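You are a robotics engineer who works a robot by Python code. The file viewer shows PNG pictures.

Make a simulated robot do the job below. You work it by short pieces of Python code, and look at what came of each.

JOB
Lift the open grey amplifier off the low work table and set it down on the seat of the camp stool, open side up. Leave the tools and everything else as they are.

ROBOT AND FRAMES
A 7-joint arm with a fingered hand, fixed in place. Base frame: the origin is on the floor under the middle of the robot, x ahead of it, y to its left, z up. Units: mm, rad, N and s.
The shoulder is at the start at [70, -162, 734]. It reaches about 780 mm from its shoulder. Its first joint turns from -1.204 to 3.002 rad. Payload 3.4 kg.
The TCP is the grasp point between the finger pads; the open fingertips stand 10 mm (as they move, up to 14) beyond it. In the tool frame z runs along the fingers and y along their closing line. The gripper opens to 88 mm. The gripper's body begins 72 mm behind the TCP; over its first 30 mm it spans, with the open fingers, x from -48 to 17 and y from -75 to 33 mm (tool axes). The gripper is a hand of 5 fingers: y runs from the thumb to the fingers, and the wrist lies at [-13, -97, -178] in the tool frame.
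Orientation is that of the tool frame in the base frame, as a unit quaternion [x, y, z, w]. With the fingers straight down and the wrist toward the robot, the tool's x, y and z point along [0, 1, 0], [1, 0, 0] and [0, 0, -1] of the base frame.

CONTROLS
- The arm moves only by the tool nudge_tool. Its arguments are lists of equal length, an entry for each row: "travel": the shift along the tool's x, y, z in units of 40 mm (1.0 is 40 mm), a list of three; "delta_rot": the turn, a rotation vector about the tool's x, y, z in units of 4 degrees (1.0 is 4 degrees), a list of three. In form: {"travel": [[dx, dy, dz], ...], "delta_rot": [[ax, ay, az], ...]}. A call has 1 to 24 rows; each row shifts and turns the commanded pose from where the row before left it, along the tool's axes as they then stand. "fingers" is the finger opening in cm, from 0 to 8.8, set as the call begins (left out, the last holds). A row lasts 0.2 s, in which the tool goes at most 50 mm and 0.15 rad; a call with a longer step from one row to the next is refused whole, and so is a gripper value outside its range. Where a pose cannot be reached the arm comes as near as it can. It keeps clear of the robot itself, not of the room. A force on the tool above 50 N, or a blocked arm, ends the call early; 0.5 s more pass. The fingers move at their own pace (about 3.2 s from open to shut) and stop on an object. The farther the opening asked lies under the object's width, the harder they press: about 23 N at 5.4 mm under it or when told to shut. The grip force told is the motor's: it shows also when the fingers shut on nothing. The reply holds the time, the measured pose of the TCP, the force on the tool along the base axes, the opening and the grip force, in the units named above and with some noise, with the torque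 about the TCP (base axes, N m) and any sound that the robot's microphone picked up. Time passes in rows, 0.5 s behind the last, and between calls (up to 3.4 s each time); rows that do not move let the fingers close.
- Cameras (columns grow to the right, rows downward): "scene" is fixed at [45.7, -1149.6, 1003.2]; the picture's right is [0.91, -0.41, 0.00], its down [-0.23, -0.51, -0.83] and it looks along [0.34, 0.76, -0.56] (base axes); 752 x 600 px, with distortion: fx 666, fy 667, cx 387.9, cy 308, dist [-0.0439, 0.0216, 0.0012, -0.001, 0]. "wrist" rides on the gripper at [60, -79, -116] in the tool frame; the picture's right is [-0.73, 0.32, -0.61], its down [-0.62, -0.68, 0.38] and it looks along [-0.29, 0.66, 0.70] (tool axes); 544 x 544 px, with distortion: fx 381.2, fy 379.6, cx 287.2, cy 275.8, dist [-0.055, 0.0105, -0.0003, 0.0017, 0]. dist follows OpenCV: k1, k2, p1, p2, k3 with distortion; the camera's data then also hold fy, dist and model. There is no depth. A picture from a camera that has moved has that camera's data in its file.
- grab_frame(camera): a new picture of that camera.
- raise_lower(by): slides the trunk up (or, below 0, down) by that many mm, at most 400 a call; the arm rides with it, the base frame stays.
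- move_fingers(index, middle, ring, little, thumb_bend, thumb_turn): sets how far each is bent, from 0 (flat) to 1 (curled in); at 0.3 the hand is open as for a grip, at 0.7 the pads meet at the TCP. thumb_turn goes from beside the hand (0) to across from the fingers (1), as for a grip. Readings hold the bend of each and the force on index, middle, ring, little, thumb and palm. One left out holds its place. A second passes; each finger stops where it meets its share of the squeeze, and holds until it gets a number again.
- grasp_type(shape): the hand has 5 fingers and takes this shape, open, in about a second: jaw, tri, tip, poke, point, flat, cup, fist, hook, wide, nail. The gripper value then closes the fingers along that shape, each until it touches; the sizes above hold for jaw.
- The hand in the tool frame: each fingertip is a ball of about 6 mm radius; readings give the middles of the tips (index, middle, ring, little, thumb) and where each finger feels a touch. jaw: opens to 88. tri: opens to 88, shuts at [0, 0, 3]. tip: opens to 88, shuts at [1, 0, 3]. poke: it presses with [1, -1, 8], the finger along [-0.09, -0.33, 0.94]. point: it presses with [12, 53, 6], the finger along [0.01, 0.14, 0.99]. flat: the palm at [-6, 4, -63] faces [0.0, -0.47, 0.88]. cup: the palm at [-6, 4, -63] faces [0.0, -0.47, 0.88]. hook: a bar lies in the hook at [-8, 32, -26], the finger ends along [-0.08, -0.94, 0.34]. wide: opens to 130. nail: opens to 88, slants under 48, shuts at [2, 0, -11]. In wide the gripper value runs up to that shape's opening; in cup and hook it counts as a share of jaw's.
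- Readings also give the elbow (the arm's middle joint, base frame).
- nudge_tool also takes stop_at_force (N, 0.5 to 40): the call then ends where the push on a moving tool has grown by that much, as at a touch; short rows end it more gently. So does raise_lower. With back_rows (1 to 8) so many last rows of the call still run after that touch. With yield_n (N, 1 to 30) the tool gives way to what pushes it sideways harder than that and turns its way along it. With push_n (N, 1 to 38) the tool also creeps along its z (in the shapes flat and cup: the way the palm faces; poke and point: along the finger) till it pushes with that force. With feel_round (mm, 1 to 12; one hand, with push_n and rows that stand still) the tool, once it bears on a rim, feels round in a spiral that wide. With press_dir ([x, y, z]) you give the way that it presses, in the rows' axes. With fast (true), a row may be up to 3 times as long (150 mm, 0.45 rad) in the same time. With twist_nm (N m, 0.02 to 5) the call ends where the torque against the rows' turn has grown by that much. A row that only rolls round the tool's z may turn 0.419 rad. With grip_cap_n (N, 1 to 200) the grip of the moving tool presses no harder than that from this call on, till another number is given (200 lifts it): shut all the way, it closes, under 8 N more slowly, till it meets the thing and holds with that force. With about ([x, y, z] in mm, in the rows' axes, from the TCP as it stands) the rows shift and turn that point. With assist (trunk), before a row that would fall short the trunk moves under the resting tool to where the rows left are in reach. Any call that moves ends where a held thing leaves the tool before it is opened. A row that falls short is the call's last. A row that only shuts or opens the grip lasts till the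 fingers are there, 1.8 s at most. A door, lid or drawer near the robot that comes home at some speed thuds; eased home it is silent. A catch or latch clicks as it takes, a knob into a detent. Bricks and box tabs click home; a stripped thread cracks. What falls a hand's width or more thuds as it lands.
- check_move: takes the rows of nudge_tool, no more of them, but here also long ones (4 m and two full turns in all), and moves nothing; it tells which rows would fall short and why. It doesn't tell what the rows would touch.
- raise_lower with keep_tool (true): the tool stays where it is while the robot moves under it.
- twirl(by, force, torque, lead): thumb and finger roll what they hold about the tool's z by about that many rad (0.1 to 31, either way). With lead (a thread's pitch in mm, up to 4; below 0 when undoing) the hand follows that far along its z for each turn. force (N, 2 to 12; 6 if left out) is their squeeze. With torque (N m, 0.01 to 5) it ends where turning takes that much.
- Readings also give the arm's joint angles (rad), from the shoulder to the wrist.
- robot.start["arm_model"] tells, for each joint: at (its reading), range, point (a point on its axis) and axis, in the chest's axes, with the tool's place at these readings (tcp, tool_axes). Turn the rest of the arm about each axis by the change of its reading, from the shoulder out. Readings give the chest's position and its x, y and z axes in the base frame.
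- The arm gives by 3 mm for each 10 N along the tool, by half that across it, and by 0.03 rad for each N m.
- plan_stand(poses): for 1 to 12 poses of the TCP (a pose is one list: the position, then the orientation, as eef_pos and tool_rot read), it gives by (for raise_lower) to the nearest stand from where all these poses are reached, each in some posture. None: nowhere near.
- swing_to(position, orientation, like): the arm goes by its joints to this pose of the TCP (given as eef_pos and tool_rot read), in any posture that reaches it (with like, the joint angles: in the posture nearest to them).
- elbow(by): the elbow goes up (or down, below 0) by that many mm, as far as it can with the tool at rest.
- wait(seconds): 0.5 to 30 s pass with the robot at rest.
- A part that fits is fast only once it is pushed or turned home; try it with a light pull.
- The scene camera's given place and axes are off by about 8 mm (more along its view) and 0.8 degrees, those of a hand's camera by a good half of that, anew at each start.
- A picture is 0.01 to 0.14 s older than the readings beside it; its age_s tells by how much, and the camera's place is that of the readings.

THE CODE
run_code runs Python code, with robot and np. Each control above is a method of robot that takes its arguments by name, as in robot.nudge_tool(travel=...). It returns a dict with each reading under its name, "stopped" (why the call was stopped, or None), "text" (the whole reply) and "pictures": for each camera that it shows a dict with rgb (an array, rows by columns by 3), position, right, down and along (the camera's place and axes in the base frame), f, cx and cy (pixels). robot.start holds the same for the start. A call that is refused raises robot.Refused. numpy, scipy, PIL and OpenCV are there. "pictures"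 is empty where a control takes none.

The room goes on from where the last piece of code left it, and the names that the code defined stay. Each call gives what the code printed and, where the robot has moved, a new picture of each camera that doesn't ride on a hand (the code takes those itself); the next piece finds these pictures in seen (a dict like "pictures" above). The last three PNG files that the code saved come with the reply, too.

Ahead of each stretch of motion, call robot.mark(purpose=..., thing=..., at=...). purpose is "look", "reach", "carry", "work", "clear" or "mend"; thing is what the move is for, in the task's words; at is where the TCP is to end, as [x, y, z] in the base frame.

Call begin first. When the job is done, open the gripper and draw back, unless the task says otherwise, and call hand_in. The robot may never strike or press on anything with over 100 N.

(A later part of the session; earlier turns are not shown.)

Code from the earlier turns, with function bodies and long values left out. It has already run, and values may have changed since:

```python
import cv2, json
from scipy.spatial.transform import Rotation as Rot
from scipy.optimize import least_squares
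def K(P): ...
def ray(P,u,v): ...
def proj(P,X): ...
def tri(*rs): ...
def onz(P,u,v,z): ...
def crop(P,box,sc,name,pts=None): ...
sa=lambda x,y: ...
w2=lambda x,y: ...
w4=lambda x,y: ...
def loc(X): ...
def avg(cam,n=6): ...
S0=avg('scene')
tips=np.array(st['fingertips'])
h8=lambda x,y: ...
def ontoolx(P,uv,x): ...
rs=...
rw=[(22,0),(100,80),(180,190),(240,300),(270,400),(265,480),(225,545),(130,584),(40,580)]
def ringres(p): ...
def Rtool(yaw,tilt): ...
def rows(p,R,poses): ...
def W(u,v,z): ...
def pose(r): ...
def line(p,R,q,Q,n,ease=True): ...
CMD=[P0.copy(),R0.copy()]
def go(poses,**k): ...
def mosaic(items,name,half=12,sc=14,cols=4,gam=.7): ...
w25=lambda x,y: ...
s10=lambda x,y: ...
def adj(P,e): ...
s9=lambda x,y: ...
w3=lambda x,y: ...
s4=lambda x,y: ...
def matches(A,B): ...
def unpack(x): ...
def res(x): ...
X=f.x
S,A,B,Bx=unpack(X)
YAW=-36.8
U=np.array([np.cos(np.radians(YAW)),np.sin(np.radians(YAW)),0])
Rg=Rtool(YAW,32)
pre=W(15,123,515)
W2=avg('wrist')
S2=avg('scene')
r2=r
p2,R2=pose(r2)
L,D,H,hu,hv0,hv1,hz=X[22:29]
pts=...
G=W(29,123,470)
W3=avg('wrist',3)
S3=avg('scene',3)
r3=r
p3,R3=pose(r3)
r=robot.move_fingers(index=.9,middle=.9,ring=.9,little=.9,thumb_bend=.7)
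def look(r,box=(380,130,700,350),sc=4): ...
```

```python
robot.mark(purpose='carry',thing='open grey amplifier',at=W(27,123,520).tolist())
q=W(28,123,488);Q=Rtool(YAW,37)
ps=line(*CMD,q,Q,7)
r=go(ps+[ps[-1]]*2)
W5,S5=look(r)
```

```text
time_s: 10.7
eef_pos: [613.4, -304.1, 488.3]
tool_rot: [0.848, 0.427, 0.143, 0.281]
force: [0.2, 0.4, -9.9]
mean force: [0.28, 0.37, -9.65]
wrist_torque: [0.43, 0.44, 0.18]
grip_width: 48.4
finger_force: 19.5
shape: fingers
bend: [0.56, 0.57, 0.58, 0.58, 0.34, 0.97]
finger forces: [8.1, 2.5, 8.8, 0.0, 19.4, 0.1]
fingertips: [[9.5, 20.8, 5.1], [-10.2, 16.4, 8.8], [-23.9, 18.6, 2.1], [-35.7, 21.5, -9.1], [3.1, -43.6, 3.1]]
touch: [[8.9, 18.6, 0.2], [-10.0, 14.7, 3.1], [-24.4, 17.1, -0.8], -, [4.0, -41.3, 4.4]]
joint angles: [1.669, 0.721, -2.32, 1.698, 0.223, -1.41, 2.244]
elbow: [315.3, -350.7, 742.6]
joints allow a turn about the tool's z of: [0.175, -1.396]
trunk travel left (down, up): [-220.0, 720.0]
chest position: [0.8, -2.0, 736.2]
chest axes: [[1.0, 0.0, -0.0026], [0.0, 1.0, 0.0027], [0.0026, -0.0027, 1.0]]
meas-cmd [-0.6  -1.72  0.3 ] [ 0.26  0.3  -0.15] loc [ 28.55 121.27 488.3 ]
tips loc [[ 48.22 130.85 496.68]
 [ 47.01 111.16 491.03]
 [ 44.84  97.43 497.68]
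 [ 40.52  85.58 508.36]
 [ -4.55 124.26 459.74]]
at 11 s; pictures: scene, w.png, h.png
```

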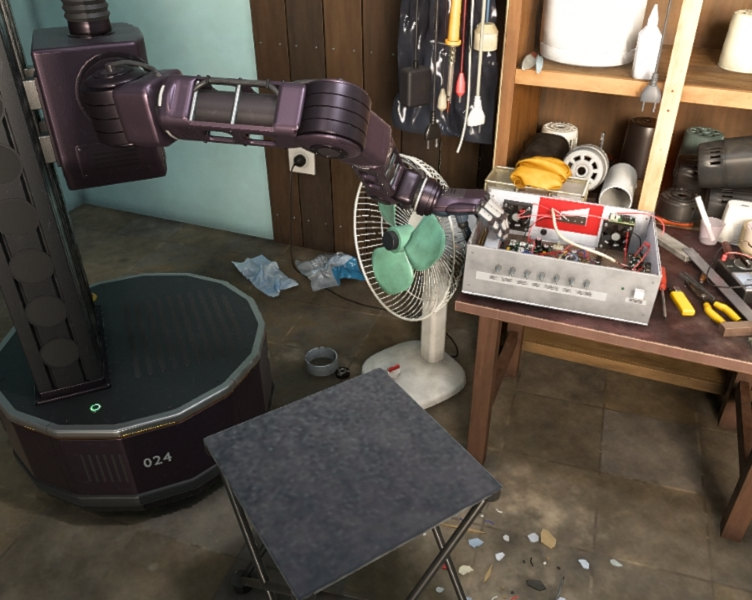

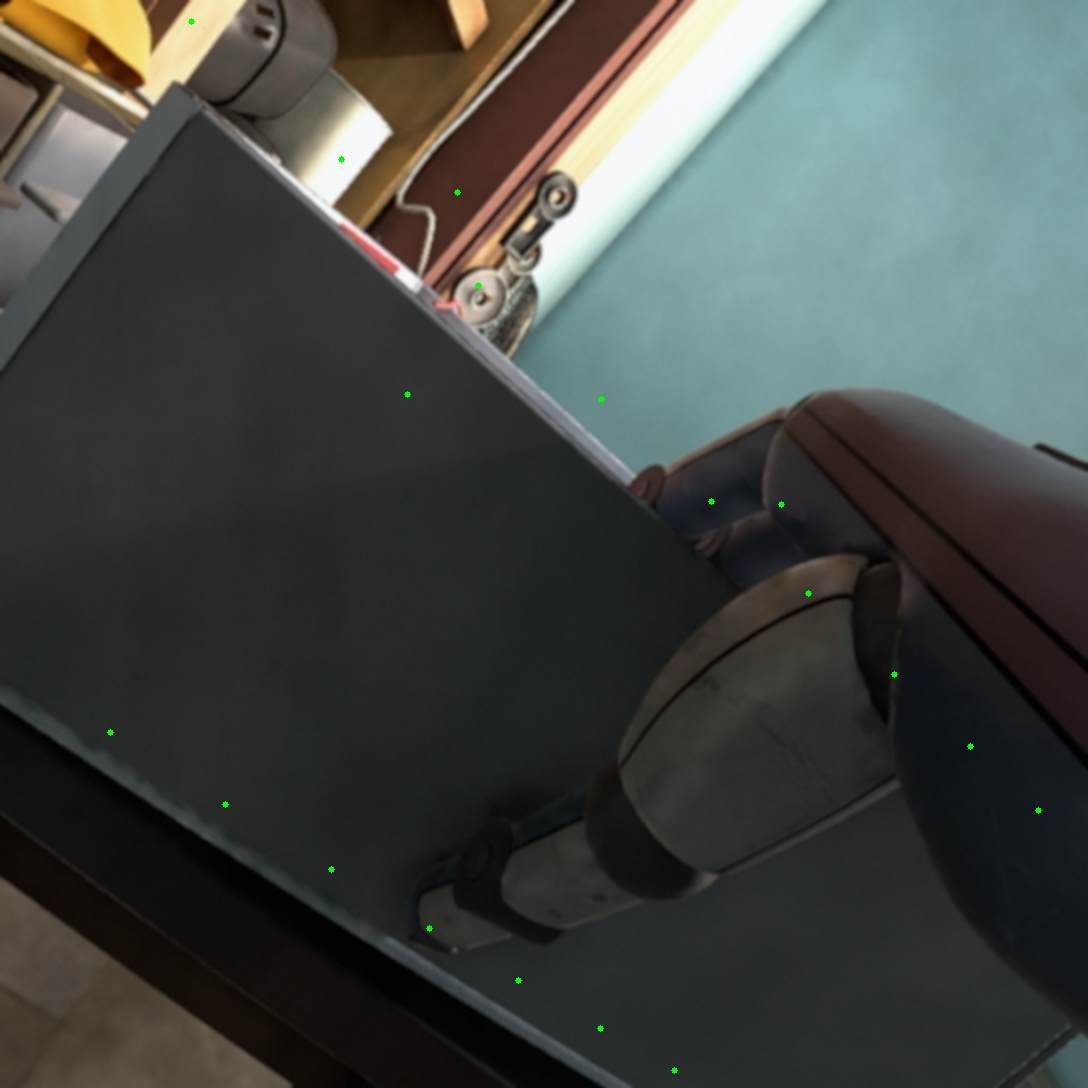

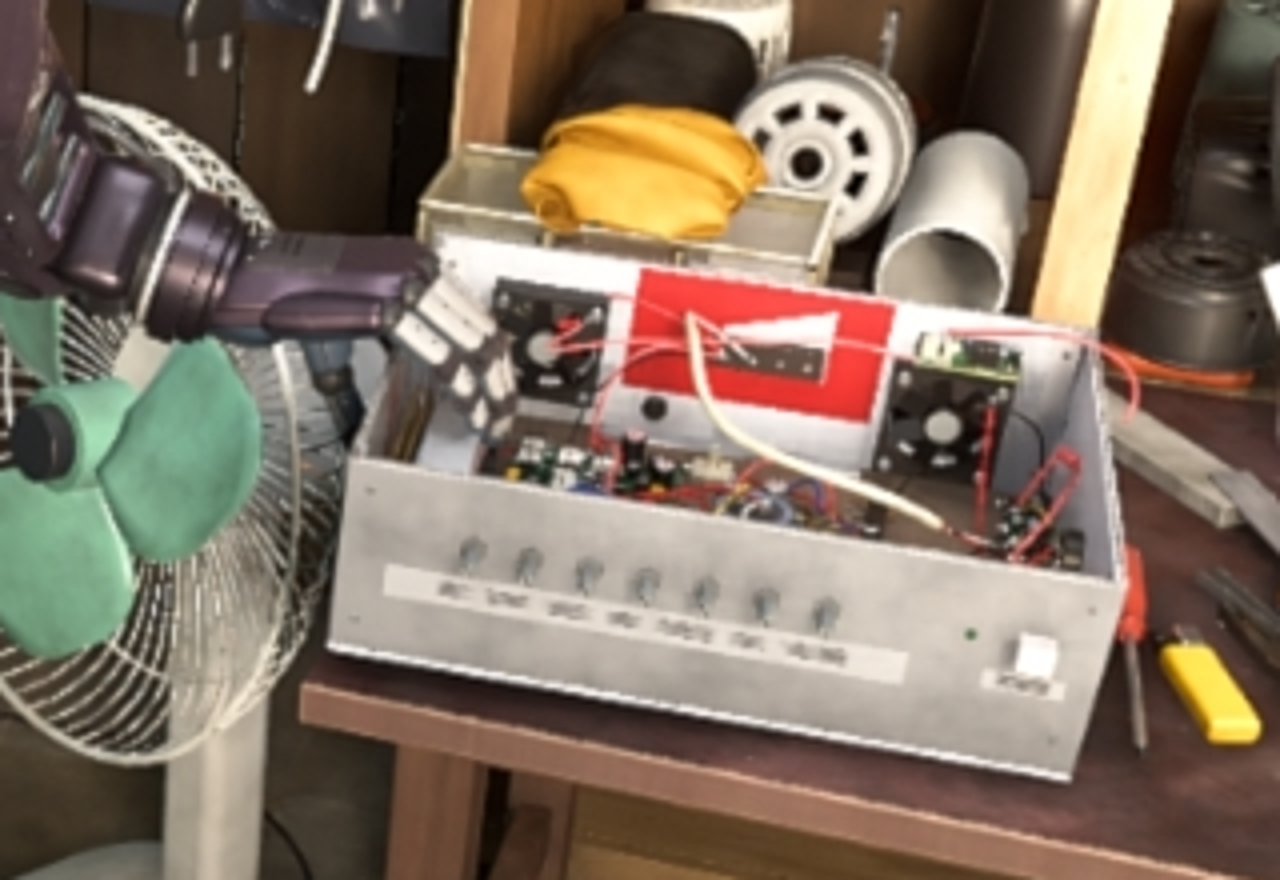

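```python
r5=r
AM=robot.start['arm_model'];q0=np.array(AM['at']);RG=np.array(AM['range']);JP=np.array(AM['point']);JA=np.array(AM['axis']);JA/=np.linalg.norm(JA,axis=1)[:,None]
def fk(q,cz=735.):
    R=np.eye(3);t=np.zeros(3);P=[]
    for i in range(7):
        P.append(R@JP[i]+t)
        Ri=Rot.from_rotvec(JA[i]*(q[i]-q0[i])).as_matrix()
        t=t+R@(JP[i]-Ri@JP[i]);R=R@Ri
    o=np.array([.5,-1,cz])
    return R@np.array(AM['tcp'])+t+o,R@np.array(AM['tool_axes']).T,np.array(P)+o
print(fk(r['joint angles'])[0],r['eef_pos'])
def ik(p,R,cz,qi,reg=.3):
    def f(q):
        a,B,_=fk(q,cz);return np.r_[a-p,200*Rot.from_matrix(R.T@B).as_rotvec(),reg*(q-qi)]
    s=least_squares(f,np.clip(qi,RG[:,0]+1e-3,RG[:,1]-1e-3),bounds=(RG[:,0],RG[:,1]),max_nfev=60)
    return s.x,np.linalg.norm(s.fun[:6])
def uv(yaw):
    u=np.array([np.cos(np.radians(yaw)),np.sin(np.radians(yaw)),0]);return u,np.array([-u[1],u[0],0])
SC=np.array([246,-556,340.])
tipT=np.array([0,35,-10.])
qn=np.array(r['joint angles'])
def ps_(p,R): return list(map(float,p))+list(Rot.from_matrix(R).as_quat())
for th in (60,112):
    R=Rtool(YAW,th);p=W(10,123,507)-R@tipT
    print('grasp',th,p,robot.plan_stand(poses=[ps_(p,R)])['text'])
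    for cz in (735,635,535):
        q,e=ik(p,R,cz,qn);print('  ',cz,q,round(e,1),fk(q,cz)[2][[3,5]].ravel())
    for yaw in (9.6,-10,-37,-60,-80.4):
        u,v=uv(yaw);R=Rtool(yaw,th);p=SC-134*u+10*v+[0,0,74]-R@tipT
        print('place',th,yaw,p,robot.plan_stand(poses=[ps_(p,R)])['text'])
        for cz in (835,735,635,535):
            q,e=ik(p,R,cz,np.array([0,.8,-1.5,1.8,.3,-1.3,2.]));print('  ',cz,q,round(e,1),fk(q,cz)[2][[3,5]].ravel())
```

```text
[ 612.34 -302.13  490.66] [613.4, -304.1, 488.3]
grasp 60 [ 592.51 -286.31  471.69] by: 0.0
   735 [ 0.57  0.67 -0.99  1.61 -0.88 -1.41  1.72] 0.0 [ 221.18 -335.35  527.78  422.9  -175.08  476.82]
   635 [ 0.58  0.69 -0.77  1.87 -0.76 -1.41  1.37] 0.0 [ 225.39 -343.91  438.54  422.9  -175.09  476.81]
   535 [ 0.66  0.6  -0.52  2.   -0.63 -1.41  0.99] 0.0 [ 252.09 -323.71  343.71  422.9  -175.09  476.8 ]
place 60 9.6 [ 103.49 -569.96  378.69] by: None
   835 [-0.92  1.06 -0.52  1.09 -1.93 -1.41  3.  ] 120.2 [ -45.86 -423.27  717.14  -65.18 -498.56  466.27]
   735 [ 0.86  1.82 -2.57  1.58 -1.77 -1.41  3.  ] 128.1 [   7.46 -463.91  758.78  -36.5  -525.46  507.28]
   635 [ 1.08  2.11 -2.57  1.67 -1.95 -1.41  3.  ] 107.3 [ -68.   -434.62  682.91  -64.5  -510.17  431.4 ]
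   535 [ 0.91  2.28 -2.34  1.85 -1.94 -1.41  3.  ] 116.5 [ -88.55 -408.07  635.29  -66.1  -496.    388.83]
place 60 -10 [ 107.07 -521.35  378.69] by: -100.0
   835 [-0.92  0.88 -0.38  1.16 -1.88 -1.41  3.  ] 67.7 [ -77.31 -392.35  690.64  -67.51 -437.7   432.14]
   735 [ 0.86  1.86 -2.57  1.78 -1.57 -1.41  3.  ] 102.0 [  -1.   -461.42  765.64  -34.04 -476.91  505.56]
   635 [ 1.05  2.17 -2.57  1.88 -1.79 -1.41  3.  ] 58.5 [ -81.34 -425.03  694.94  -62.47 -462.04  435.61]
   535 [ 0.99  2.37 -2.43  2.03 -1.84 -1.41  3.  ] 56.1 [-115.94 -389.13  633.    -70.09 -442.4   379.95]
place 60 -37 [ 137.94 -462.05  378.69] by: 0.0
   835 [-0.81  0.6  -0.24  1.22 -1.85 -1.41  2.94] 0.0 [ -97.43 -330.92  637.26  -31.26 -350.21  383.83]
   735 [ 0.96  1.89 -2.57  2.1  -1.2  -1.41  2.8 ] 101.0 [ -11.23 -459.02  763.45    3.9  -399.29  508.15]
   635 [ 1.08  2.2  -2.57  2.25 -1.41 -1.41  2.72] 49.9 [ -89.31 -420.36  694.66  -17.65 -375.85  445.94]
   535 [ 1.07  2.44 -2.51  2.4  -1.55 -1.41  2.71] 0.0 [-138.01 -373.72  622.64  -31.26 -350.21  383.83]
place 60 -60 [ 183.24 -427.3   378.69] by: 0.0
   835 [-0.67  0.39 -0.16  1.47 -1.63 -1.41  2.44] 0.0 [ -86.78 -274.37  593.03   71.18 -258.24  383.83]
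   735 [-0.92  0.48 -0.05  1.97 -1.52 -1.41  2.17] 0.0 [-130.54 -302.66  546.04   71.17 -258.24  383.83]
   635 [ 1.43  2.27 -2.57  2.51 -0.96 -1.41  2.21] 75.4 [-118.22 -407.38  639.15   57.26 -320.84  463.96]
   535 [ 1.64  2.57 -2.57  2.51 -1.27 -1.24  2.13] 52.6 [-178.23 -342.37  495.34   46.59 -317.36  361.9 ]
place 60 -80.4 [ 232.04 -413.49  378.69] by: 0.0
   835 [-0.4   0.1   0.06  1.43 -1.68 -1.41  2.14] 0.0 [ -23.05 -193.02  541.24  185.92 -215.98  383.83]
   735 [-0.55  0.14  0.07  1.93 -1.56 -1.41  1.78] 0.0 [ -65.23 -207.06  460.12  185.92 -215.98  383.82]
   635 [ 2.13  2.57 -2.57  2.51 -0.63 -1.36  1.52] 111.2 [-128.8  -342.63  481.62  132.42 -317.36  471.66]
   535 [ 2.27  2.57 -2.57  2.51 -0.86 -1.39  1.42] 96.9 [-106.42 -342.68  356.39  153.79 -317.33  381.43]
grasp 112 [ 617.51 -305.01  478.29] by: -200.0
   735 [ 0.57  0.1   0.11  0.54 -2.86 -1.41  2.71] 29.8 [ 259.26 -196.27  491.85  478.2  -233.36  351.62]
   635 [ 0.61  0.35 -0.51  0.85 -2.2  -1.41  2.39] 0.0 [ 259.06 -253.66  407.26  506.96 -237.95  321.95]
   535 [ 0.77  0.65 -0.92  1.28 -1.69 -1.41  2.03] 0.0 [ 264.26 -329.99  361.95  506.96 -237.96  321.94]
place 112 9.6 [ 134.28 -564.75  385.29] by: None
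   835 [-0.81  0.67 -0.    1.18 -2.18 -1.41  3.  ] 222.0 [ -86.15 -352.84  648.36    0.65 -431.01  413.13]
   735 [ 2.03  2.57 -2.57  1.51 -2.44 -1.3   3.  ] 230.3 [-143.52 -342.58  602.79  -12.19 -485.78  426.1 ]
   635 [ 1.85  2.48 -2.57  1.72 -2.15 -1.41  3.  ] 184.4 [-148.28 -362.86  547.38    4.93 -470.05  362.96]
   535 [ 1.85  2.48 -2.52  1.88 -2.   -1.41  3.  ] 158.5 [-147.6  -364.32  449.08   39.28 -450.85  286.1 ]
place 112 -10 [ 137.82 -526.77  385.29] by: None
   835 [-0.73  0.47  0.14  1.16 -2.28 -1.41  3.  ] 172.5 [ -90.44 -305.32  612.69   11.34 -393.16  387.07]
   735 [-0.88  0.49  0.29  1.43 -2.26 -1.41  3.  ] 140.4 [-119.65 -313.1   542.92   17.42 -407.42  339.72]
   635 [ 1.98  2.57 -2.57  1.68 -2.22 -1.41  3.  ] 128.8 [-149.86 -342.55  513.57    9.8  -462.82  343.21]
   535 [ 1.93  2.57 -2.53  1.88 -2.07 -1.41  3.  ] 91.4 [-155.79 -343.27  426.14   35.18 -438.93  273.31]
place 112 -37 [ 162.88 -480.84  385.29] by: -200.0
   835 [-0.52  0.18  0.42  1.09 -2.52 -1.41  3.  ] 115.4 [ -58.17 -228.32  561.11   50.85 -342.61  351.29]
   735 [-0.64  0.19  0.48  1.36 -2.5  -1.41  3.  ] 74.1 [ -88.32 -234.14  478.97   54.42 -363.04  300.13]
   635 [ 2.1   2.57 -2.57  1.61 -2.28 -1.41  3.  ] 102.2 [-134.57 -342.61  489.37   29.82 -472.46  330.96]
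   535 [ 2.    2.57 -2.57  1.9  -2.08 -1.41  2.84] 47.2 [-147.1  -342.56  408.72   56.35 -428.24  266.43]
place 112 -60 [ 198.85 -454.34  385.29] by: -200.0
   835 [-0.24 -0.06  0.82  1.01 -2.86 -1.41  3.  ] 87.9 [  14.88 -163.13  530.12  110.   -304.53  330.29]
   735 [-0.3  -0.08  0.83  1.27 -2.86 -1.41  3.  ] 40.6 [  -2.39 -156.83  433.79  117.48 -326.25  272.84]
   635 [ 2.21  2.57 -2.57  1.6  -2.3  -1.41  2.77] 136.6 [-116.32 -342.66  466.73   64.17 -473.24  327.63]
   535 [ 2.05  2.57 -2.57  2.05 -1.99 -1.41  2.37] 72.0 [-141.23 -342.59  399.17   88.59 -402.83  287.23]
place 112 -80.4 [ 237.25 -444.28  385.29] by: None
   835 [-0.07 -0.14  0.92  1.   -2.86 -1.41  2.76] 89.1 [  65.48 -142.22  525.73  175.64 -280.77  331.71]
   735 [-0.12 -0.16  0.88  1.26 -2.86 -1.41  2.69] 42.3 [  53.07 -133.8   426.8   188.75 -299.54  274.83]
   635 [ 2.2   2.57 -2.57  1.86 -2.06 -1.24  2.25] 168.8 [-117.9  -342.66  468.48  103.17 -435.98  361.72]
   535 [ 2.2   2.57 -2.57  2.13 -1.89 -1.32  1.94] 104.5 [-117.89 -342.66  368.47  132.93 -389.17  305.98]
at 11 s; pictures: scene
```

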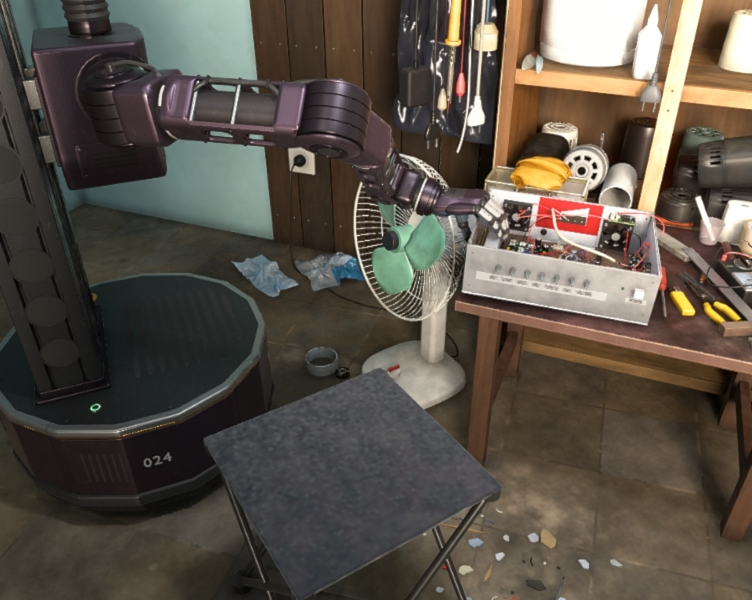

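```python
Sraw=S0;S0a=dict(S);W0a=dict(A)
bs=[(812,500),(835,455),(850,435),(862,428),(878,440),(888,462),(890,495),(872,523),(850,537),(835,540),(822,525)]
bw=[(0,275),(60,257),(120,285),(170,345),(205,395),(210,430),(180,475),(100,493),(30,475),(0,450)]
def onpl(P,p,x):
    o,d=ray(P,*w2(*p));n=np.array([1,-x[1],-x[2]]);c=np.array([x[0],-150,420]);return o+d*((c-o)@n)/(d@n)
def bres(x):
    a=np.array([onpl(S,p,x) for p in bs]);b=np.array([onpl(A,p,x) for p in bw]);bres.a=a
    return [cv2.pointPolygonTest(a[:,1:].astype(np.float32),tuple(map(float,p[1:])),True) for p in b]
f=least_squares(bres,[560,-.2,.15],x_scale=[10,.1,.1],diff_step=1e-3);print(f.x,f.fun);bres(f.x);BL=bres.a
print(np.array([loc(p) for p in BL]))
def ringres(p):
    c=p[:3];n=np.array([np.cos(p[3])*np.cos(p[4]),np.sin(p[3])*np.cos(p[4]),np.sin(p[4])])
    a=np.cross(n,[0,0,1]);a/=np.linalg.norm(a);b=np.cross(n,a)
    t=np.linspace(0,2*np.pi,3000);Y=c+p[5]*(np.outer(np.cos(t),a)+np.outer(np.sin(t),b))
    r=[]
    for P,pp in((S,rs),(A,rw)):
        for q in pp:
            o,d=ray(P,*w2(*q));r.append(np.linalg.norm(np.cross(Y-o,d),axis=1).min())
    ringres.X=Y
    return r
f=least_squares(ringres,[551,-67,380,3.33,.16,167],x_scale=[10,10,10,.1,.1,10],diff_step=1e-3,loss='soft_l1');print(f.x)
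ringres(f.x);RING=ringres.X[::20];print(np.array([loc(p) for p in RING[65:115:5]]))
camT=np.array([60,-79,-116.])
for th in (32,50,60):
  for vv in (123,105):
    R=Rtool(YAW,th);p=W(10,vv,507)-R@tipT if th>40 else W(28,vv,470)
    for n,c in (('cam',camT),('flange',np.array([-13,-50,-112.]))):
        c=p+R@c;print(th,vv,n,loc(c),np.linalg.norm(RING-c,axis=1).min().round(),np.linalg.norm(BL-c,axis=1).min().round())
R=Rtool(YAW,60);g=W(10,123,507)-R@tipT
u,v=uv(-80.4);Rp=Rtool(-80.4,60);pl=SC-134*u+10*v+[0,0,74]-Rp@tipT
poses=[(G,Rg),(g+[0,0,65],R),(g,R),(g+[0,0,90],Rtool(YAW,48)),(np.array([430,-400,560.]),Rtool(-58,48)),(pl+[0,0,170],Rtool(-80.4,48)),(pl,Rp),(pl+[0,0,120],Rp)]
print(robot.check_move(**rows(*CMD,poses))['text'])
```

```text
[577.75   0.03   0.48] [-1.07  0.98 -0.94  1.2  -2.11  0.3   0.69  0.59 -1.96 -1.1 ]
[[-152.5   262.63  364.72]
 [-132.05  273.39  412.58]
 [-117.41  272.59  436.59]
 [-104.43  264.71  449.23]
 [ -84.17  237.76  451.31]
 [ -69.69  210.4   443.03]
 [ -62.5   183.51  422.88]
 [ -77.68  180.13  392.93]
 [-100.11  191.48  368.35]
 [-117.08  204.68  355.3 ]
 [-135.41  230.71  355.42]]
[547.11 -64.35 384.22   3.34   0.14 167.89]
[[ -60.14  164.11  316.79]
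 [ -48.85  160.51  349.84]
 [ -42.79  161.86  384.4 ]
 [ -42.2   168.09  418.94]
 [ -47.13  178.93  451.97]
 [ -57.34  193.91  482.04]
 [ -72.4   212.37  507.83]
 [ -91.65  233.5   528.21]
 [-114.25  256.39  542.3 ]
 [-139.2   280.02  549.47]]
32 123 cam [-100.47  183.    526.51] 44.0 93.0
32 123 flange [-73.75 110.   538.49] 102.0 137.0
32 105 cam [-100.47  165.    526.51] 58.0 100.0
32 105 flange [-73.75  92.   538.49] 118.0 148.0
50 123 cam [-144.48  183.    487.81] 80.0 89.0
50 123 flange [-122.77  110.    507.45] 109.0 127.0
50 105 cam [-144.48  165.    487.81] 88.0 98.0
50 105 flange [-122.77   92.    507.45] 124.0 138.0
60 123 cam [-138.8   183.    461.27] 84.0 77.0
60 123 flange [-120.83  110.    484.39] 104.0 112.0
60 105 cam [-138.8   165.    461.27] 89.0 85.0
60 105 flange [-120.83   92.    484.39] 118.0 125.0
would fall short: row 2, 3, 4, 5, 6, 7, 8 (row 2: joint 3, 6 at its end (1 is at the shoulder); short by 54.0 mm and 0.367 rad; another posture of the arm reaches the last pose; with assist the robot looks for a place from which the rows are in reach)
fingertips at the last pose, as now bent (base frame): [[243.0, -427.0, 514.0], [224.0, -431.0, 509.0], [210.0, -429.0, 515.0], [196.0, -423.0, 522.0], [232.0, -395.0, 460.0]]
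at 11 s; pictures: scene
```

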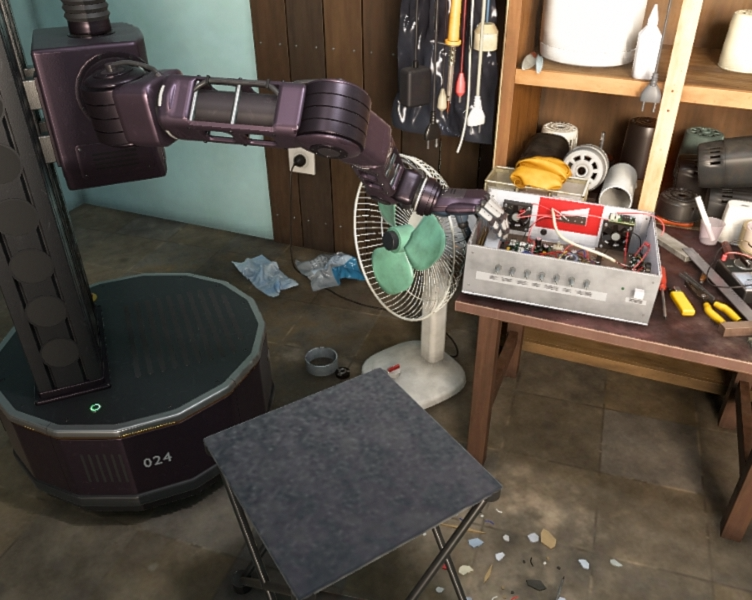

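```python
def ikq3(p,R,cz,q3,qi):
    def f(x):
        q=np.insert(x,2,q3);a,B,_=fk(q,cz);return np.r_[a-p,200*Rot.from_matrix(R.T@B).as_rotvec()]
    s=least_squares(f,np.delete(qi,2),method='lm');return np.insert(s.x,2,q3),np.linalg.norm(s.fun)
def fam(name,p,R,cz=735):
    qi=np.array([.2,.3,-.2,1.7,-1.3,-1.3,1.7]);out=[]
    for q3 in (.9,.6,.3,0,-.3,-.6,-.9,-1.2,-1.6):
        q,e=ikq3(p,R,cz,q3,qi)
        m=np.minimum(q-RG[:,0],RG[:,1]-q)
        out.append('%5.2f(j%d)'%(m.min(),m.argmin()+1) if e<1 else '    x    ')
    print('%-14s'%name,cz,' '.join(out))
print('q3:                .9        .6        .3         0       -.3       -.6       -.9      -1.2      -1.6')
def tilted(beta,yaw,far,th=60):
    # TCP pose with the box tilted by beta about its far bottom edge
    u,v=uv(yaw);Rb=Rot.from_rotvec(v*np.radians(beta)).as_matrix();R=Rtool(yaw,th-beta)
    return far+Rb@(-278*u+10*v+[0,0,74])-R@tipT,R
farT=W(288,113,433);farS=SC+140*uv(-80.4)[0]
for cz in (735,835):
    fam('pre',g+[0,0,65],R,cz)
    for b in (0,15,35): fam('table %d'%b,*tilted(b,YAW,farT),cz)
    for b in (0,15,35): fam('mid %d'%b,*tilted(b,-58,np.array([580,-640,460.])),cz)
    for b in (0,15,35): fam('over %d'%b,*tilted(b,-80.4,farS+[0,0,80]),cz)
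    for b in (0,15,35): fam('stool %d'%b,*tilted(b,-80.4,farS),cz)
```

```text
q3:                .9        .6        .3         0       -.3       -.6       -.9      -1.2      -1.6
pre            735 -0.24(j2) -3.97(j5)  0.15(j2)  0.45(j2)  0.39(j6)  0.15(j6) -0.03(j6) -0.16(j6) -0.28(j6)
table 0        735 -0.17(j2) -2.62(j5)  0.18(j2)  0.44(j2)  0.48(j6)  0.24(j6)  0.05(j6) -0.09(j6) -0.24(j6)
table 15       735 -0.20(j2) -0.27(j7)  0.21(j2)  0.40(j6)  0.19(j6)  0.04(j6) -0.05(j6) -0.11(j6) -0.15(j6)
table 35       735  0.02(j2)  0.18(j2)  0.08(j6) -0.05(j6) -0.10(j6) -0.10(j6) -0.07(j6) -0.01(j6)  0.08(j6)
mid 0          735 -4.00(j5)  0.02(j2)  0.33(j2)  0.26(j6) -0.10(j6) -0.34(j6) -0.50(j6) -0.60(j6) -0.70(j6)
mid 15         735 -0.11(j2)  0.12(j2)  0.19(j6) -0.17(j6) -0.39(j6) -0.49(j6) -0.53(j6) -0.55(j6) -0.56(j6)
mid 35         735  0.13(j6) -0.15(j6) -0.41(j6) -0.51(j6) -0.47(j6) -0.41(j6) -0.37(j6) -0.33(j6) -0.29(j6)
over 0         735 -0.27(j2) -0.07(j2)  0.26(j4) -0.18(j6) -0.62(j6) -0.90(j6) -1.07(j6) -1.18(j6) -1.27(j6)
over 15        735 -0.12(j4) -0.12(j4) -0.21(j6) -0.81(j6) -1.03(j6) -1.07(j6) -1.08(j6) -1.09(j6) -2.58(j6)
over 35        735 -0.45(j6)     x         x         x         x         x     -3.96(j6) -3.02(j6) -5.33(j7)
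stool 0        735 -0.18(j2) -0.01(j2)  0.27(j2) -0.09(j6) -0.46(j6) -0.73(j6) -0.92(j6) -1.04(j6) -2.71(j7)
stool 15       735 -0.16(j2)  0.08(j2)  0.10(j6) -0.42(j6) -0.76(j6) -0.90(j6) -0.96(j6) -0.99(j6) -2.69(j7)
stool 35       735 -0.23(j6)     x         x         x         x         x     -3.19(j6) -3.11(j6) -3.08(j5)
pre            835 -0.13(j2)  0.01(j2)  0.21(j2)  0.44(j2)  0.51(j6)  0.28(j6)  0.09(j6) -0.06(j6) -0.21(j6)
table 0        835 -0.02(j2) -0.13(j5)  0.25(j2)  0.43(j2)  0.53(j6)  0.33(j6)  0.16(j6)  0.02(j6) -0.14(j6)
table 15       835 -0.47(j5) -4.20(j5)  0.24(j2)  0.49(j2)  0.41(j6)  0.23(j6)  0.11(j6)  0.02(j6) -0.06(j6)
table 35       835  0.04(j2) -0.14(j7)  0.29(j6)  0.17(j6)  0.10(j6)  0.07(j6)  0.08(j6)  0.11(j6) -1.54(j1)
mid 0          835 -0.14(j5)  0.09(j2)  0.33(j2)  0.37(j6)  0.06(j6) -0.19(j6) -0.36(j6) -0.49(j6) -0.62(j6)
mid 15         835 -0.22(j7)  0.12(j2)  0.44(j2)  0.10(j6) -0.17(j6) -0.32(j6) -0.41(j6) -0.46(j6) -0.50(j6)
mid 35         835  0.18(j2)  0.03(j6) -0.19(j6) -0.30(j6) -0.29(j6) -0.26(j6) -0.23(j6) -0.20(j6) -0.17(j6)
over 0         835 -0.16(j2)  0.02(j2)  0.27(j2) -0.08(j6) -0.43(j6) -0.69(j6) -0.87(j6) -1.00(j6) -1.09(j6)
over 15        835 -0.16(j2)  0.07(j2)  0.16(j6) -0.35(j6) -0.69(j6) -0.85(j6) -0.93(j6) -0.96(j6) -2.73(j7)
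over 35        835 -0.14(j6)     x         x         x         x         x     -3.17(j6) -3.10(j6) -3.12(j5)
stool 0        835 -0.02(j2)  0.12(j2)  0.20(j6) -0.06(j6) -0.31(j6) -0.53(j6) -0.70(j6) -0.81(j6) -2.89(j7)
stool 15       835 -0.12(j2)  0.08(j2)  0.29(j6) -0.12(j6) -0.45(j6) -0.65(j6) -0.76(j6) -0.82(j6) -0.86(j6)
stool 35       835  0.17(j4) -0.06(j6) -0.40(j6)     x     -0.23(j6) -1.07(j7) -0.35(j6) -0.36(j6) -0.37(j6)
at 11 s; pictures: none, as the robot has not moved
```

```python
q=W(29,123,476);Q=Rtool(YAW,33.5)
robot.mark(purpose='mend',thing='open grey amplifier',at=q.tolist())
ps=line(*CMD,q,Q,5)
r=go(ps+[ps[-1]]*2)
if r['mean force'][2]>-3:
    r=go([ps[-1]]*4,fingers=8.8)
W6,S6=look(r)
```

```text
time_s: 12.1
eef_pos: [613.7, -303.9, 479.6]
tool_rot: [0.856, 0.427, 0.131, 0.261]
force: [-0.2, -1.0, -0.5]
mean force: [-0.26, -0.2, -0.76]
wrist_torque: [0.22, 0.28, 0.15]
grip_width: 45.3
finger_force: 15.8
shape: fingers
bend: [0.56, 0.57, 0.58, 0.58, 0.34, 0.97]
finger forces: [7.9, 1.8, 6.6, 0.0, 15.7, 0.0]
fingertips: [[8.9, 19.0, 5.1], [-10.2, 16.4, 8.8], [-23.5, 18.3, 1.9], [-35.7, 21.5, -9.1], [2.7, -41.1, 4.2]]
touch: [[8.6, 18.8, -1.5], [-9.9, 13.5, 5.5], [-23.7, 14.8, -0.5], -, [3.0, -38.6, 5.3]]
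joint angles: [1.655, 0.719, -2.302, 1.669, 0.265, -1.367, 2.22]
elbow: [314.9, -350.4, 736.1]
joints allow a turn about the tool's z of: [1.047, -1.396]
trunk travel left (down, up): [-220.0, 720.0]
chest position: [1.6, -1.3, 735.6]
chest axes: [[1.0, -0.0001, -0.0011], [0.0001, 1.0, 0.002], [0.0011, -0.002, 1.0]]
meas-cmd [-1.1  -0.92  3.6 ] [-0.45 -0.02  0.17] loc [ 28.67 121.61 479.6 ]
time_s: 13.4
eef_pos: [614.2, -302.9, 477.9]
tool_rot: [0.856, 0.431, 0.127, 0.257]
force: [-0.9, -0.1, -0.6]
mean force: [0.04, -0.31, 0.56]
wrist_torque: [0.0, 0.0, 0.0]
grip_width: 83.3
finger_force: 0.0
shape: jaw
bend: [0.3, 0.3, 0.3, 0.32, 0.34, 0.97]
finger forces: [0.0, 0.0, 0.1, 0.0, 0.0, 0.0]
fingertips: [[6.1, 49.8, 2.2], [-9.1, 51.2, 2.6], [-23.8, 51.4, -0.3], [-36.3, 47.5, -15.7], [0.4, -49.9, 1.3]]
joint angles: [1.651, 0.721, -2.302, 1.663, 0.265, -1.347, 2.215]
elbow: [315.0, -350.7, 736.4]
joints allow a turn about the tool's z of: [1.047, -1.396]
trunk travel left (down, up): [-220.0, 720.0]
chest position: [1.5, -1.1, 735.5]
chest axes: [[1.0, 0.0, -0.0009], [0.0, 1.0, 0.0018], [0.0009, -0.0018, 1.0]]
meas-cmd [-0.6   0.08  1.9 ] [ 0.19 -0.1  -0.28] loc [ 28.47 122.71 477.9 ]
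tips loc [[ 71.28 129.04 503.38]
 [ 72.72 113.85 503.88]
 [ 71.34  99.16 506.47]
 [ 59.66  86.66 517.25]
 [-12.52 122.86 449.41]]
at 13 s; pictures: scene, w.png, h.png
```

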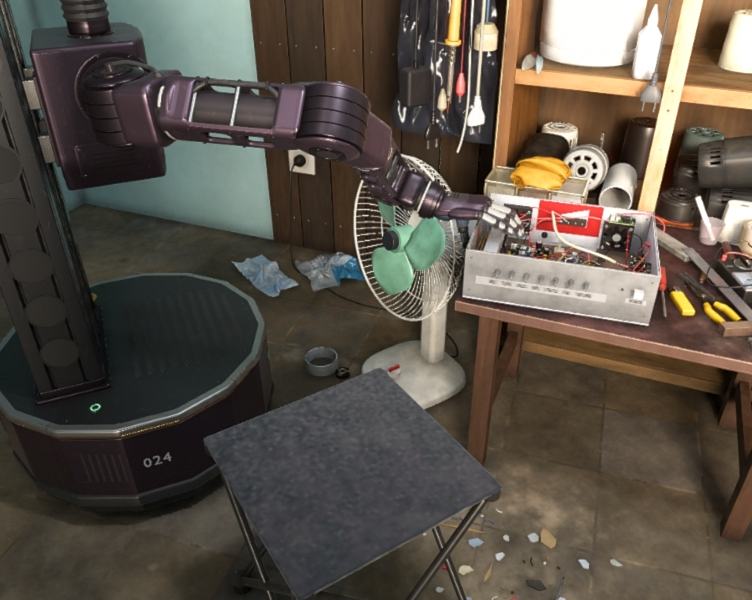

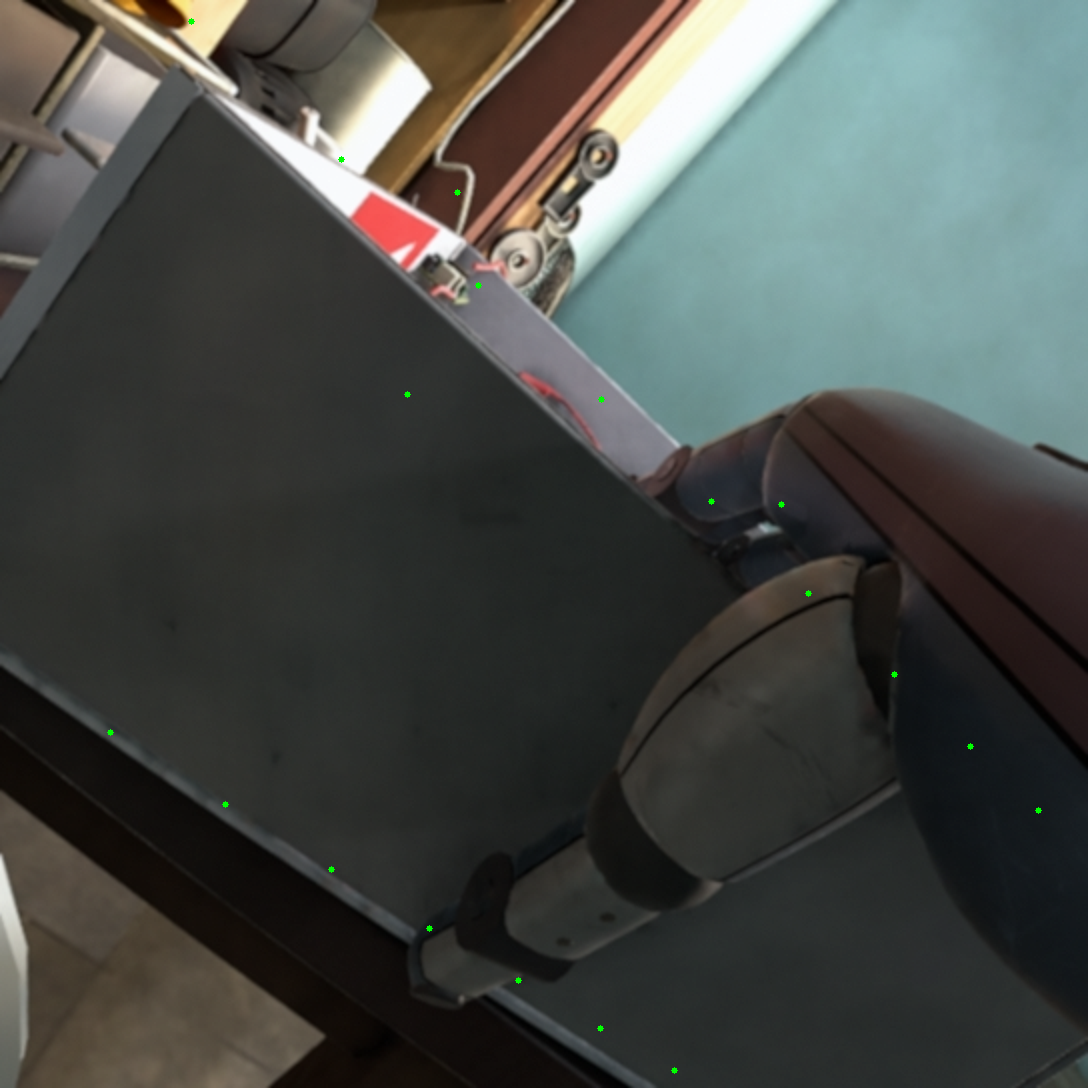

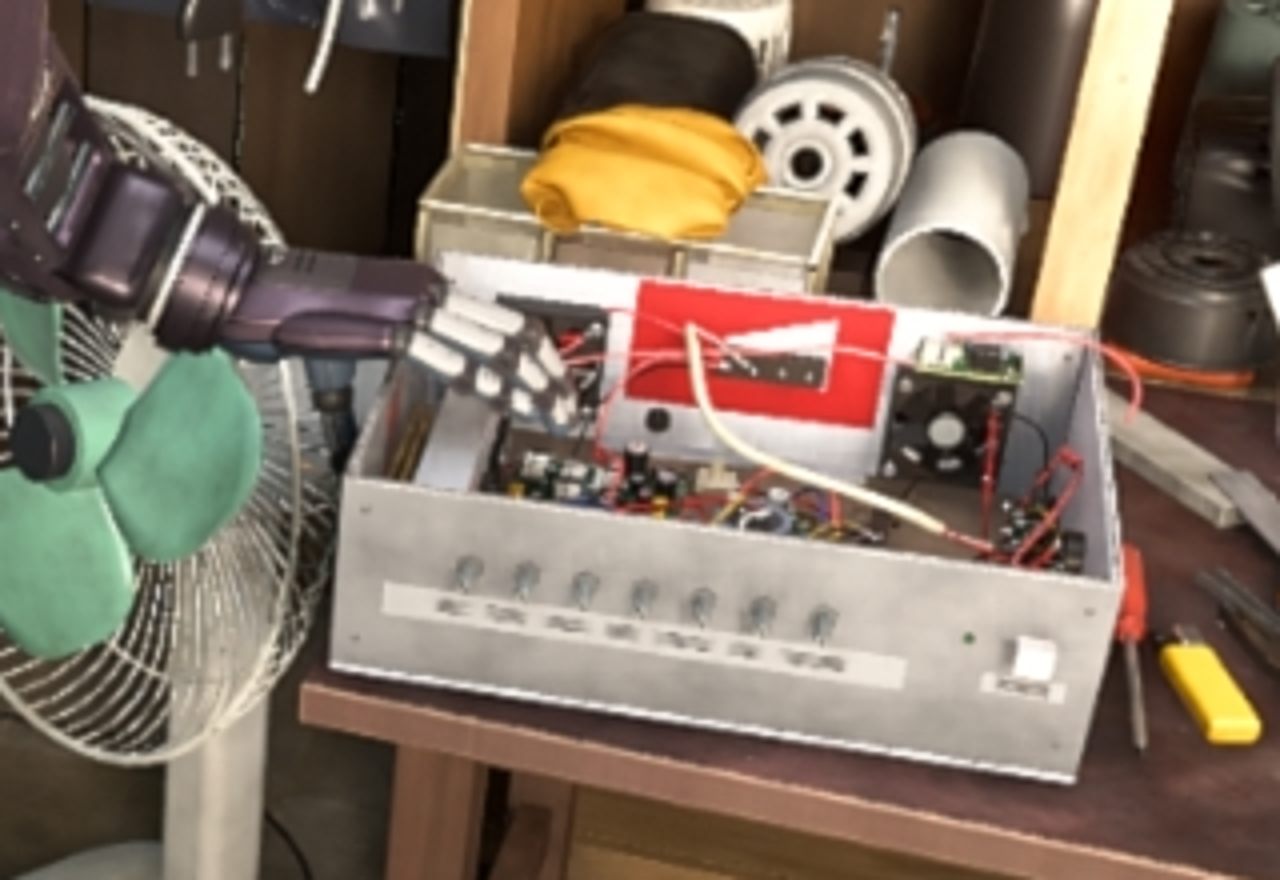

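```python
r6=r
qn=np.array(r['joint angles'])
R=Rtool(YAW,60);pre=W(-5,123,575)-R@tipT
for q3 in (0,-.3,-.6):
    qt,e=ikq3(pre,R,835,q3,np.array([.2,.3,-.2,1.7,-1.3,-1.3,1.7]));print(qt,e,fk(qt,835)[2][3])
    for s in np.linspace(0,1,6):
        p,Q,P=fk(qn+(qt-qn)*s,835);print('   ',loc(p+Q@tips[4]),loc(p+Q@tips[1]),loc(p+Q@camT),np.linalg.norm(RING-p-Q@camT,axis=1).min().round())
for cz in (885,935):
    for b in (0,15,35): fam('table %d'%b,*tilted(b,YAW,farT),cz)
    for b in (15,35): fam('mid %d'%b,*tilted(b,-58,np.array([580,-640,460.])),cz)
    for b in (15,25,35): fam('over %d'%b,*tilted(b,-80.4,farS+[0,0,50]),cz)
    for b in (0,15,35): fam('stool %d'%b,*tilted(b,-80.4,farS),cz)
for b in (0,15,25,35):
    print(b,robot.plan_stand(poses=[ps_(*tilted(b,-80.4,farS+[0,0,30])),ps_(*tilted(0,-80.4,farS))])['text'])
```

```text
[ 0.16  0.01  0.    1.55 -1.56 -0.64  1.49] 7.399963192642697e-13 [ 148.44 -165.66  535.16]
    [-13.49 122.83 548.68] [ 71.   114.58 601.41] [-102.46  182.8   629.88] 112.0
    [-93.07 289.11 563.59] [-13.69 306.38 621.8 ] [-199.78  287.44  645.55] 103.0
    [-148.27  378.28  614.81] [-78.86 393.9  684.99] [-258.37  336.45  679.88] 153.0
    [-130.18  380.33  651.2 ] [-68.72 376.68 729.93] [-250.4   339.52  695.78] 165.0
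    [-65.3  293.78 613.23] [-12.68 275.98 696.31] [-194.64  294.19  650.34] 105.0
    [-38.06 123.   495.94] [ 13.94 114.   580.81] [-153.8   183.    529.27] 80.0
[ 0.2   0.26 -0.3   1.55 -1.34 -0.92  1.54] 3.4695958438044476e-13 [ 156.7  -232.15  546.01]
    [-13.49 122.83 548.68] [ 71.   114.58 601.41] [-102.46  182.8   629.88] 112.0
    [-71.92 246.86 544.  ] [  9.46 259.11 600.7 ] [-177.34  262.2   626.21] 85.0
    [-111.81  317.84  563.03] [-37.65 331.62 628.58] [-223.92  303.26  636.02] 101.0
    [-106.02  324.65  578.58] [-38.88 326.46 652.59] [-225.94  308.25  637.39] 102.0
    [-66.3  259.96 558.33] [ -7.56 249.59 638.52] [-191.78  272.32  605.33] 69.0
    [-38.06 123.   495.94] [ 13.94 114.   580.81] [-153.8   183.    529.27] 80.0
[ 0.3   0.46 -0.6   1.55 -1.16 -1.17  1.63] 9.599877979248443e-13 [ 177.45 -283.5   571.24]
    [-13.49 122.83 548.68] [ 71.   114.58 601.41] [-102.46  182.8   629.88] 112.0
    [-53.92 210.63 534.24] [ 28.08 217.8  590.92] [-157.67  239.61  614.89] 79.0
    [-80.84 261.47 534.89] [ -4.54 270.94 598.73] [-192.81  270.04  609.02] 73.0
    [-81.02 267.08 537.15] [-11.34 269.3  608.75] [-199.65  273.87  600.3 ] 68.0
    [-59.54 221.37 525.62] [  1.83 214.45 604.2 ] [-181.68  247.22  575.82] 59.0
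    [-38.06 123.   495.94] [ 13.94 114.   580.81] [-153.8   183.    529.27] 80.0
table 0        885  0.10(j2) -0.16(j5)  0.30(j5)  0.43(j2)  0.49(j6)  0.34(j6)  0.21(j6)  0.09(j6) -0.04(j6)
table 15       885 -0.29(j5) -4.61(j5)  0.26(j2)  0.48(j2)  0.51(j6)  0.33(j6)  0.19(j6)  0.09(j6) -0.00(j6)
table 35       885  0.06(j2) -0.07(j7)  0.40(j2)  0.29(j6)  0.22(j6)  0.18(j6)  0.17(j6)  0.19(j6)  0.23(j6)
mid 15         885 -0.06(j2)  0.13(j2)  0.42(j2)  0.23(j6) -0.05(j6) -0.22(j6) -0.33(j6) -0.40(j6) -0.46(j6)
mid 35         885  0.18(j2)  0.15(j6) -0.05(j6) -0.18(j6) -0.20(j6) -0.18(j6) -0.16(j6) -0.14(j6) -0.12(j6)
over 15        885 -0.12(j2)  0.08(j2)  0.29(j6) -0.12(j6) -0.45(j6) -0.65(j6) -0.76(j6) -0.82(j6) -0.86(j6)
over 25        885 -0.00(j2)  0.25(j2)  0.01(j6) -0.38(j6) -0.58(j6) -0.65(j6) -0.67(j6) -0.68(j6) -0.68(j6)
over 35        885  0.17(j4) -0.06(j6) -0.40(j6)     x     -0.23(j6) -1.07(j7) -0.35(j6) -0.36(j6) -0.37(j6)
stool 0        885  0.10(j2)  0.21(j2)  0.12(j6) -0.07(j6) -0.26(j6) -0.42(j6) -0.56(j6) -0.66(j6) -2.97(j7)
stool 15       885 -0.06(j2)  0.12(j2)  0.34(j6) -0.02(j6) -0.31(j6) -0.52(j6) -0.64(j6) -0.71(j6) -0.76(j6)
stool 35       885  0.21(j2)  0.15(j6) -0.15(j6) -0.24(j6) -0.66(j7) -0.35(j6) -0.35(j6) -0.34(j6) -0.34(j6)
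table 0        935     x         x         x         x         x         x         x         x         x    
table 15       935  0.02(j2) -2.31(j5)  0.29(j2)  0.47(j2)  0.60(j6)  0.42(j6)  0.29(j6)  0.18(j6)  0.07(j6)
table 35       935 -0.96(j5) -4.07(j5)  0.40(j2)  0.43(j6)  0.35(j6)  0.30(j6)  0.28(j6)  0.28(j6)  0.30(j6)
mid 15         935 -0.02(j2)  0.16(j2)  0.41(j2)  0.34(j6)  0.07(j6) -0.12(j6) -0.24(j6) -0.33(j6) -0.40(j6)
mid 35         935  0.18(j2)  0.29(j6)  0.10(j6) -0.05(j6) -0.10(j6) -0.11(j6) -0.10(j6) -0.09(j6) -0.06(j6)
over 15        935 -0.06(j2)  0.12(j2)  0.34(j6) -0.02(j6) -0.31(j6) -0.52(j6) -0.64(j6) -0.71(j6) -0.76(j6)
over 25        935 -0.00(j2)  0.22(j2)  0.17(j6) -0.19(j6) -0.43(j6) -0.54(j6) -0.58(j6) -0.61(j6) -0.62(j6)
over 35        935  0.21(j2)  0.15(j6) -0.15(j6) -0.24(j6) -0.66(j7) -0.35(j6) -0.35(j6) -0.34(j6) -0.34(j6)
stool 0        935  0.09(j6)  0.04(j6) -0.03(j6) -0.11(j6) -0.19(j6) -0.27(j6) -0.34(j6) -0.39(j6) -3.05(j7)
stool 15       935  0.01(j2)  0.17(j2)  0.35(j6)  0.06(j6) -0.19(j6) -0.39(j6) -0.51(j6) -0.59(j6) -0.64(j6)
stool 35       935  0.18(j2)  0.33(j6)  0.05(j6) -0.18(j6) -0.27(j6) -0.30(j6) -0.30(j6) -0.30(j6) -0.30(j6)
0 by: 0.0
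15 by: 0.0
25 by: 100.0
35 by: 100.0
at 13 s; pictures: scene
```

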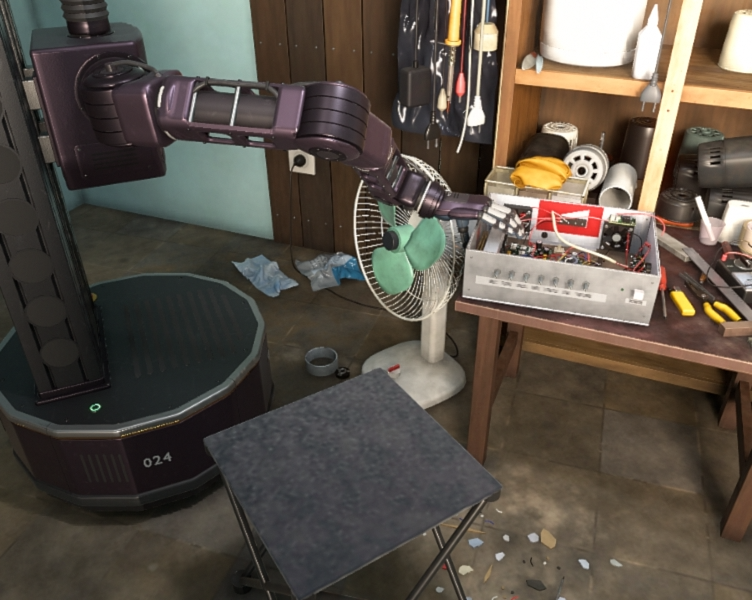

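```python
def fam2(p,R,cz):
    q=qn.copy();out=[]
    for q3 in np.arange(-2.3,.2,.3):
        q,e=ikq3(p,R,cz,q3,q);m=np.minimum(q-RG[:,0],RG[:,1]-q)
        out.append('%5.2f(j%d,%d)'%(m.min(),m.argmin()+1,fk(q,cz)[2][3][2]) if e<1 else 'x')
    print(cz,' '.join(out))
for cz in (735,800,835,865):
    fam2(*CMD,cz);fam2(W(10,123,520),Rtool(YAW,34),cz);fam2(W(10,123,520),Rtool(YAW,42),cz)
```

```text
735  0.07(j6,735)  0.03(j6,698)  0.01(j6,663)  0.01(j6,629)  0.02(j6,593)  0.06(j6,554)  0.13(j6,514)  0.25(j6,481)  0.41(j6,466)
735 -0.02(j6,763) -0.07(j6,722) -0.10(j6,685) -0.11(j6,648) -0.11(j6,610) -0.08(j6,568) -0.02(j6,523)  0.10(j6,484)  0.28(j6,469)
735 -0.14(j6,746) -0.16(j6,707) -0.16(j6,669) -0.14(j6,633) -0.10(j6,595) -0.04(j6,553)  0.07(j6,510)  0.24(j6,472)  0.39(j2,459)
800  0.11(j6,757)  0.09(j6,725)  0.08(j6,693)  0.10(j6,661)  0.13(j6,628)  0.19(j6,594)  0.28(j6,560)  0.42(j6,533)  0.45(j2,522)
800 -0.00(j6,786) -0.03(j6,749) -0.04(j6,714) -0.03(j6,679) -0.01(j6,643)  0.04(j6,605)  0.13(j6,565)  0.27(j6,532)  0.41(j2,520)
800 -0.12(j6,768) -0.13(j6,733) -0.11(j6,698) -0.07(j6,664) -0.01(j6,629)  0.08(j6,592)  0.21(j6,554)  0.40(j6,524)  0.39(j2,513)
835  0.14(j6,767)  0.13(j6,738)  0.13(j6,708)  0.16(j6,678)  0.20(j6,648)  0.27(j6,617)  0.37(j6,587)  0.51(j6,564)  0.44(j2,555)
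835  0.02(j6,797) -0.00(j6,763) -0.00(j6,730)  0.02(j6,696)  0.05(j6,662)  0.12(j6,626)  0.22(j6,590)  0.36(j6,561)  0.41(j2,551)
835 -0.10(j6,779) -0.10(j6,746) -0.07(j6,714) -0.02(j6,682)  0.05(j6,648)  0.15(j6,614)  0.29(j6,580)  0.48(j6,554)  0.39(j2,545)
865  0.18(j6,774)  0.17(j6,748)  0.18(j6,721)  0.21(j6,694)  0.27(j6,666)  0.34(j6,638)  0.45(j6,612)  0.59(j6,593)  0.44(j2,585)
865  0.05(j6,806)  0.03(j6,775)  0.04(j6,743)  0.06(j6,711)  0.11(j6,679)  0.18(j6,646)  0.29(j6,613)  0.44(j6,588)  0.41(j2,578)
865 -0.07(j6,788) -0.06(j6,757) -0.03(j6,727)  0.02(j6,697)  0.10(j6,666)  0.21(j6,634)  0.35(j6,604)  0.54(j6,581)  0.39(j2,574)
at 13 s; pictures: none, as the robot has not moved
```

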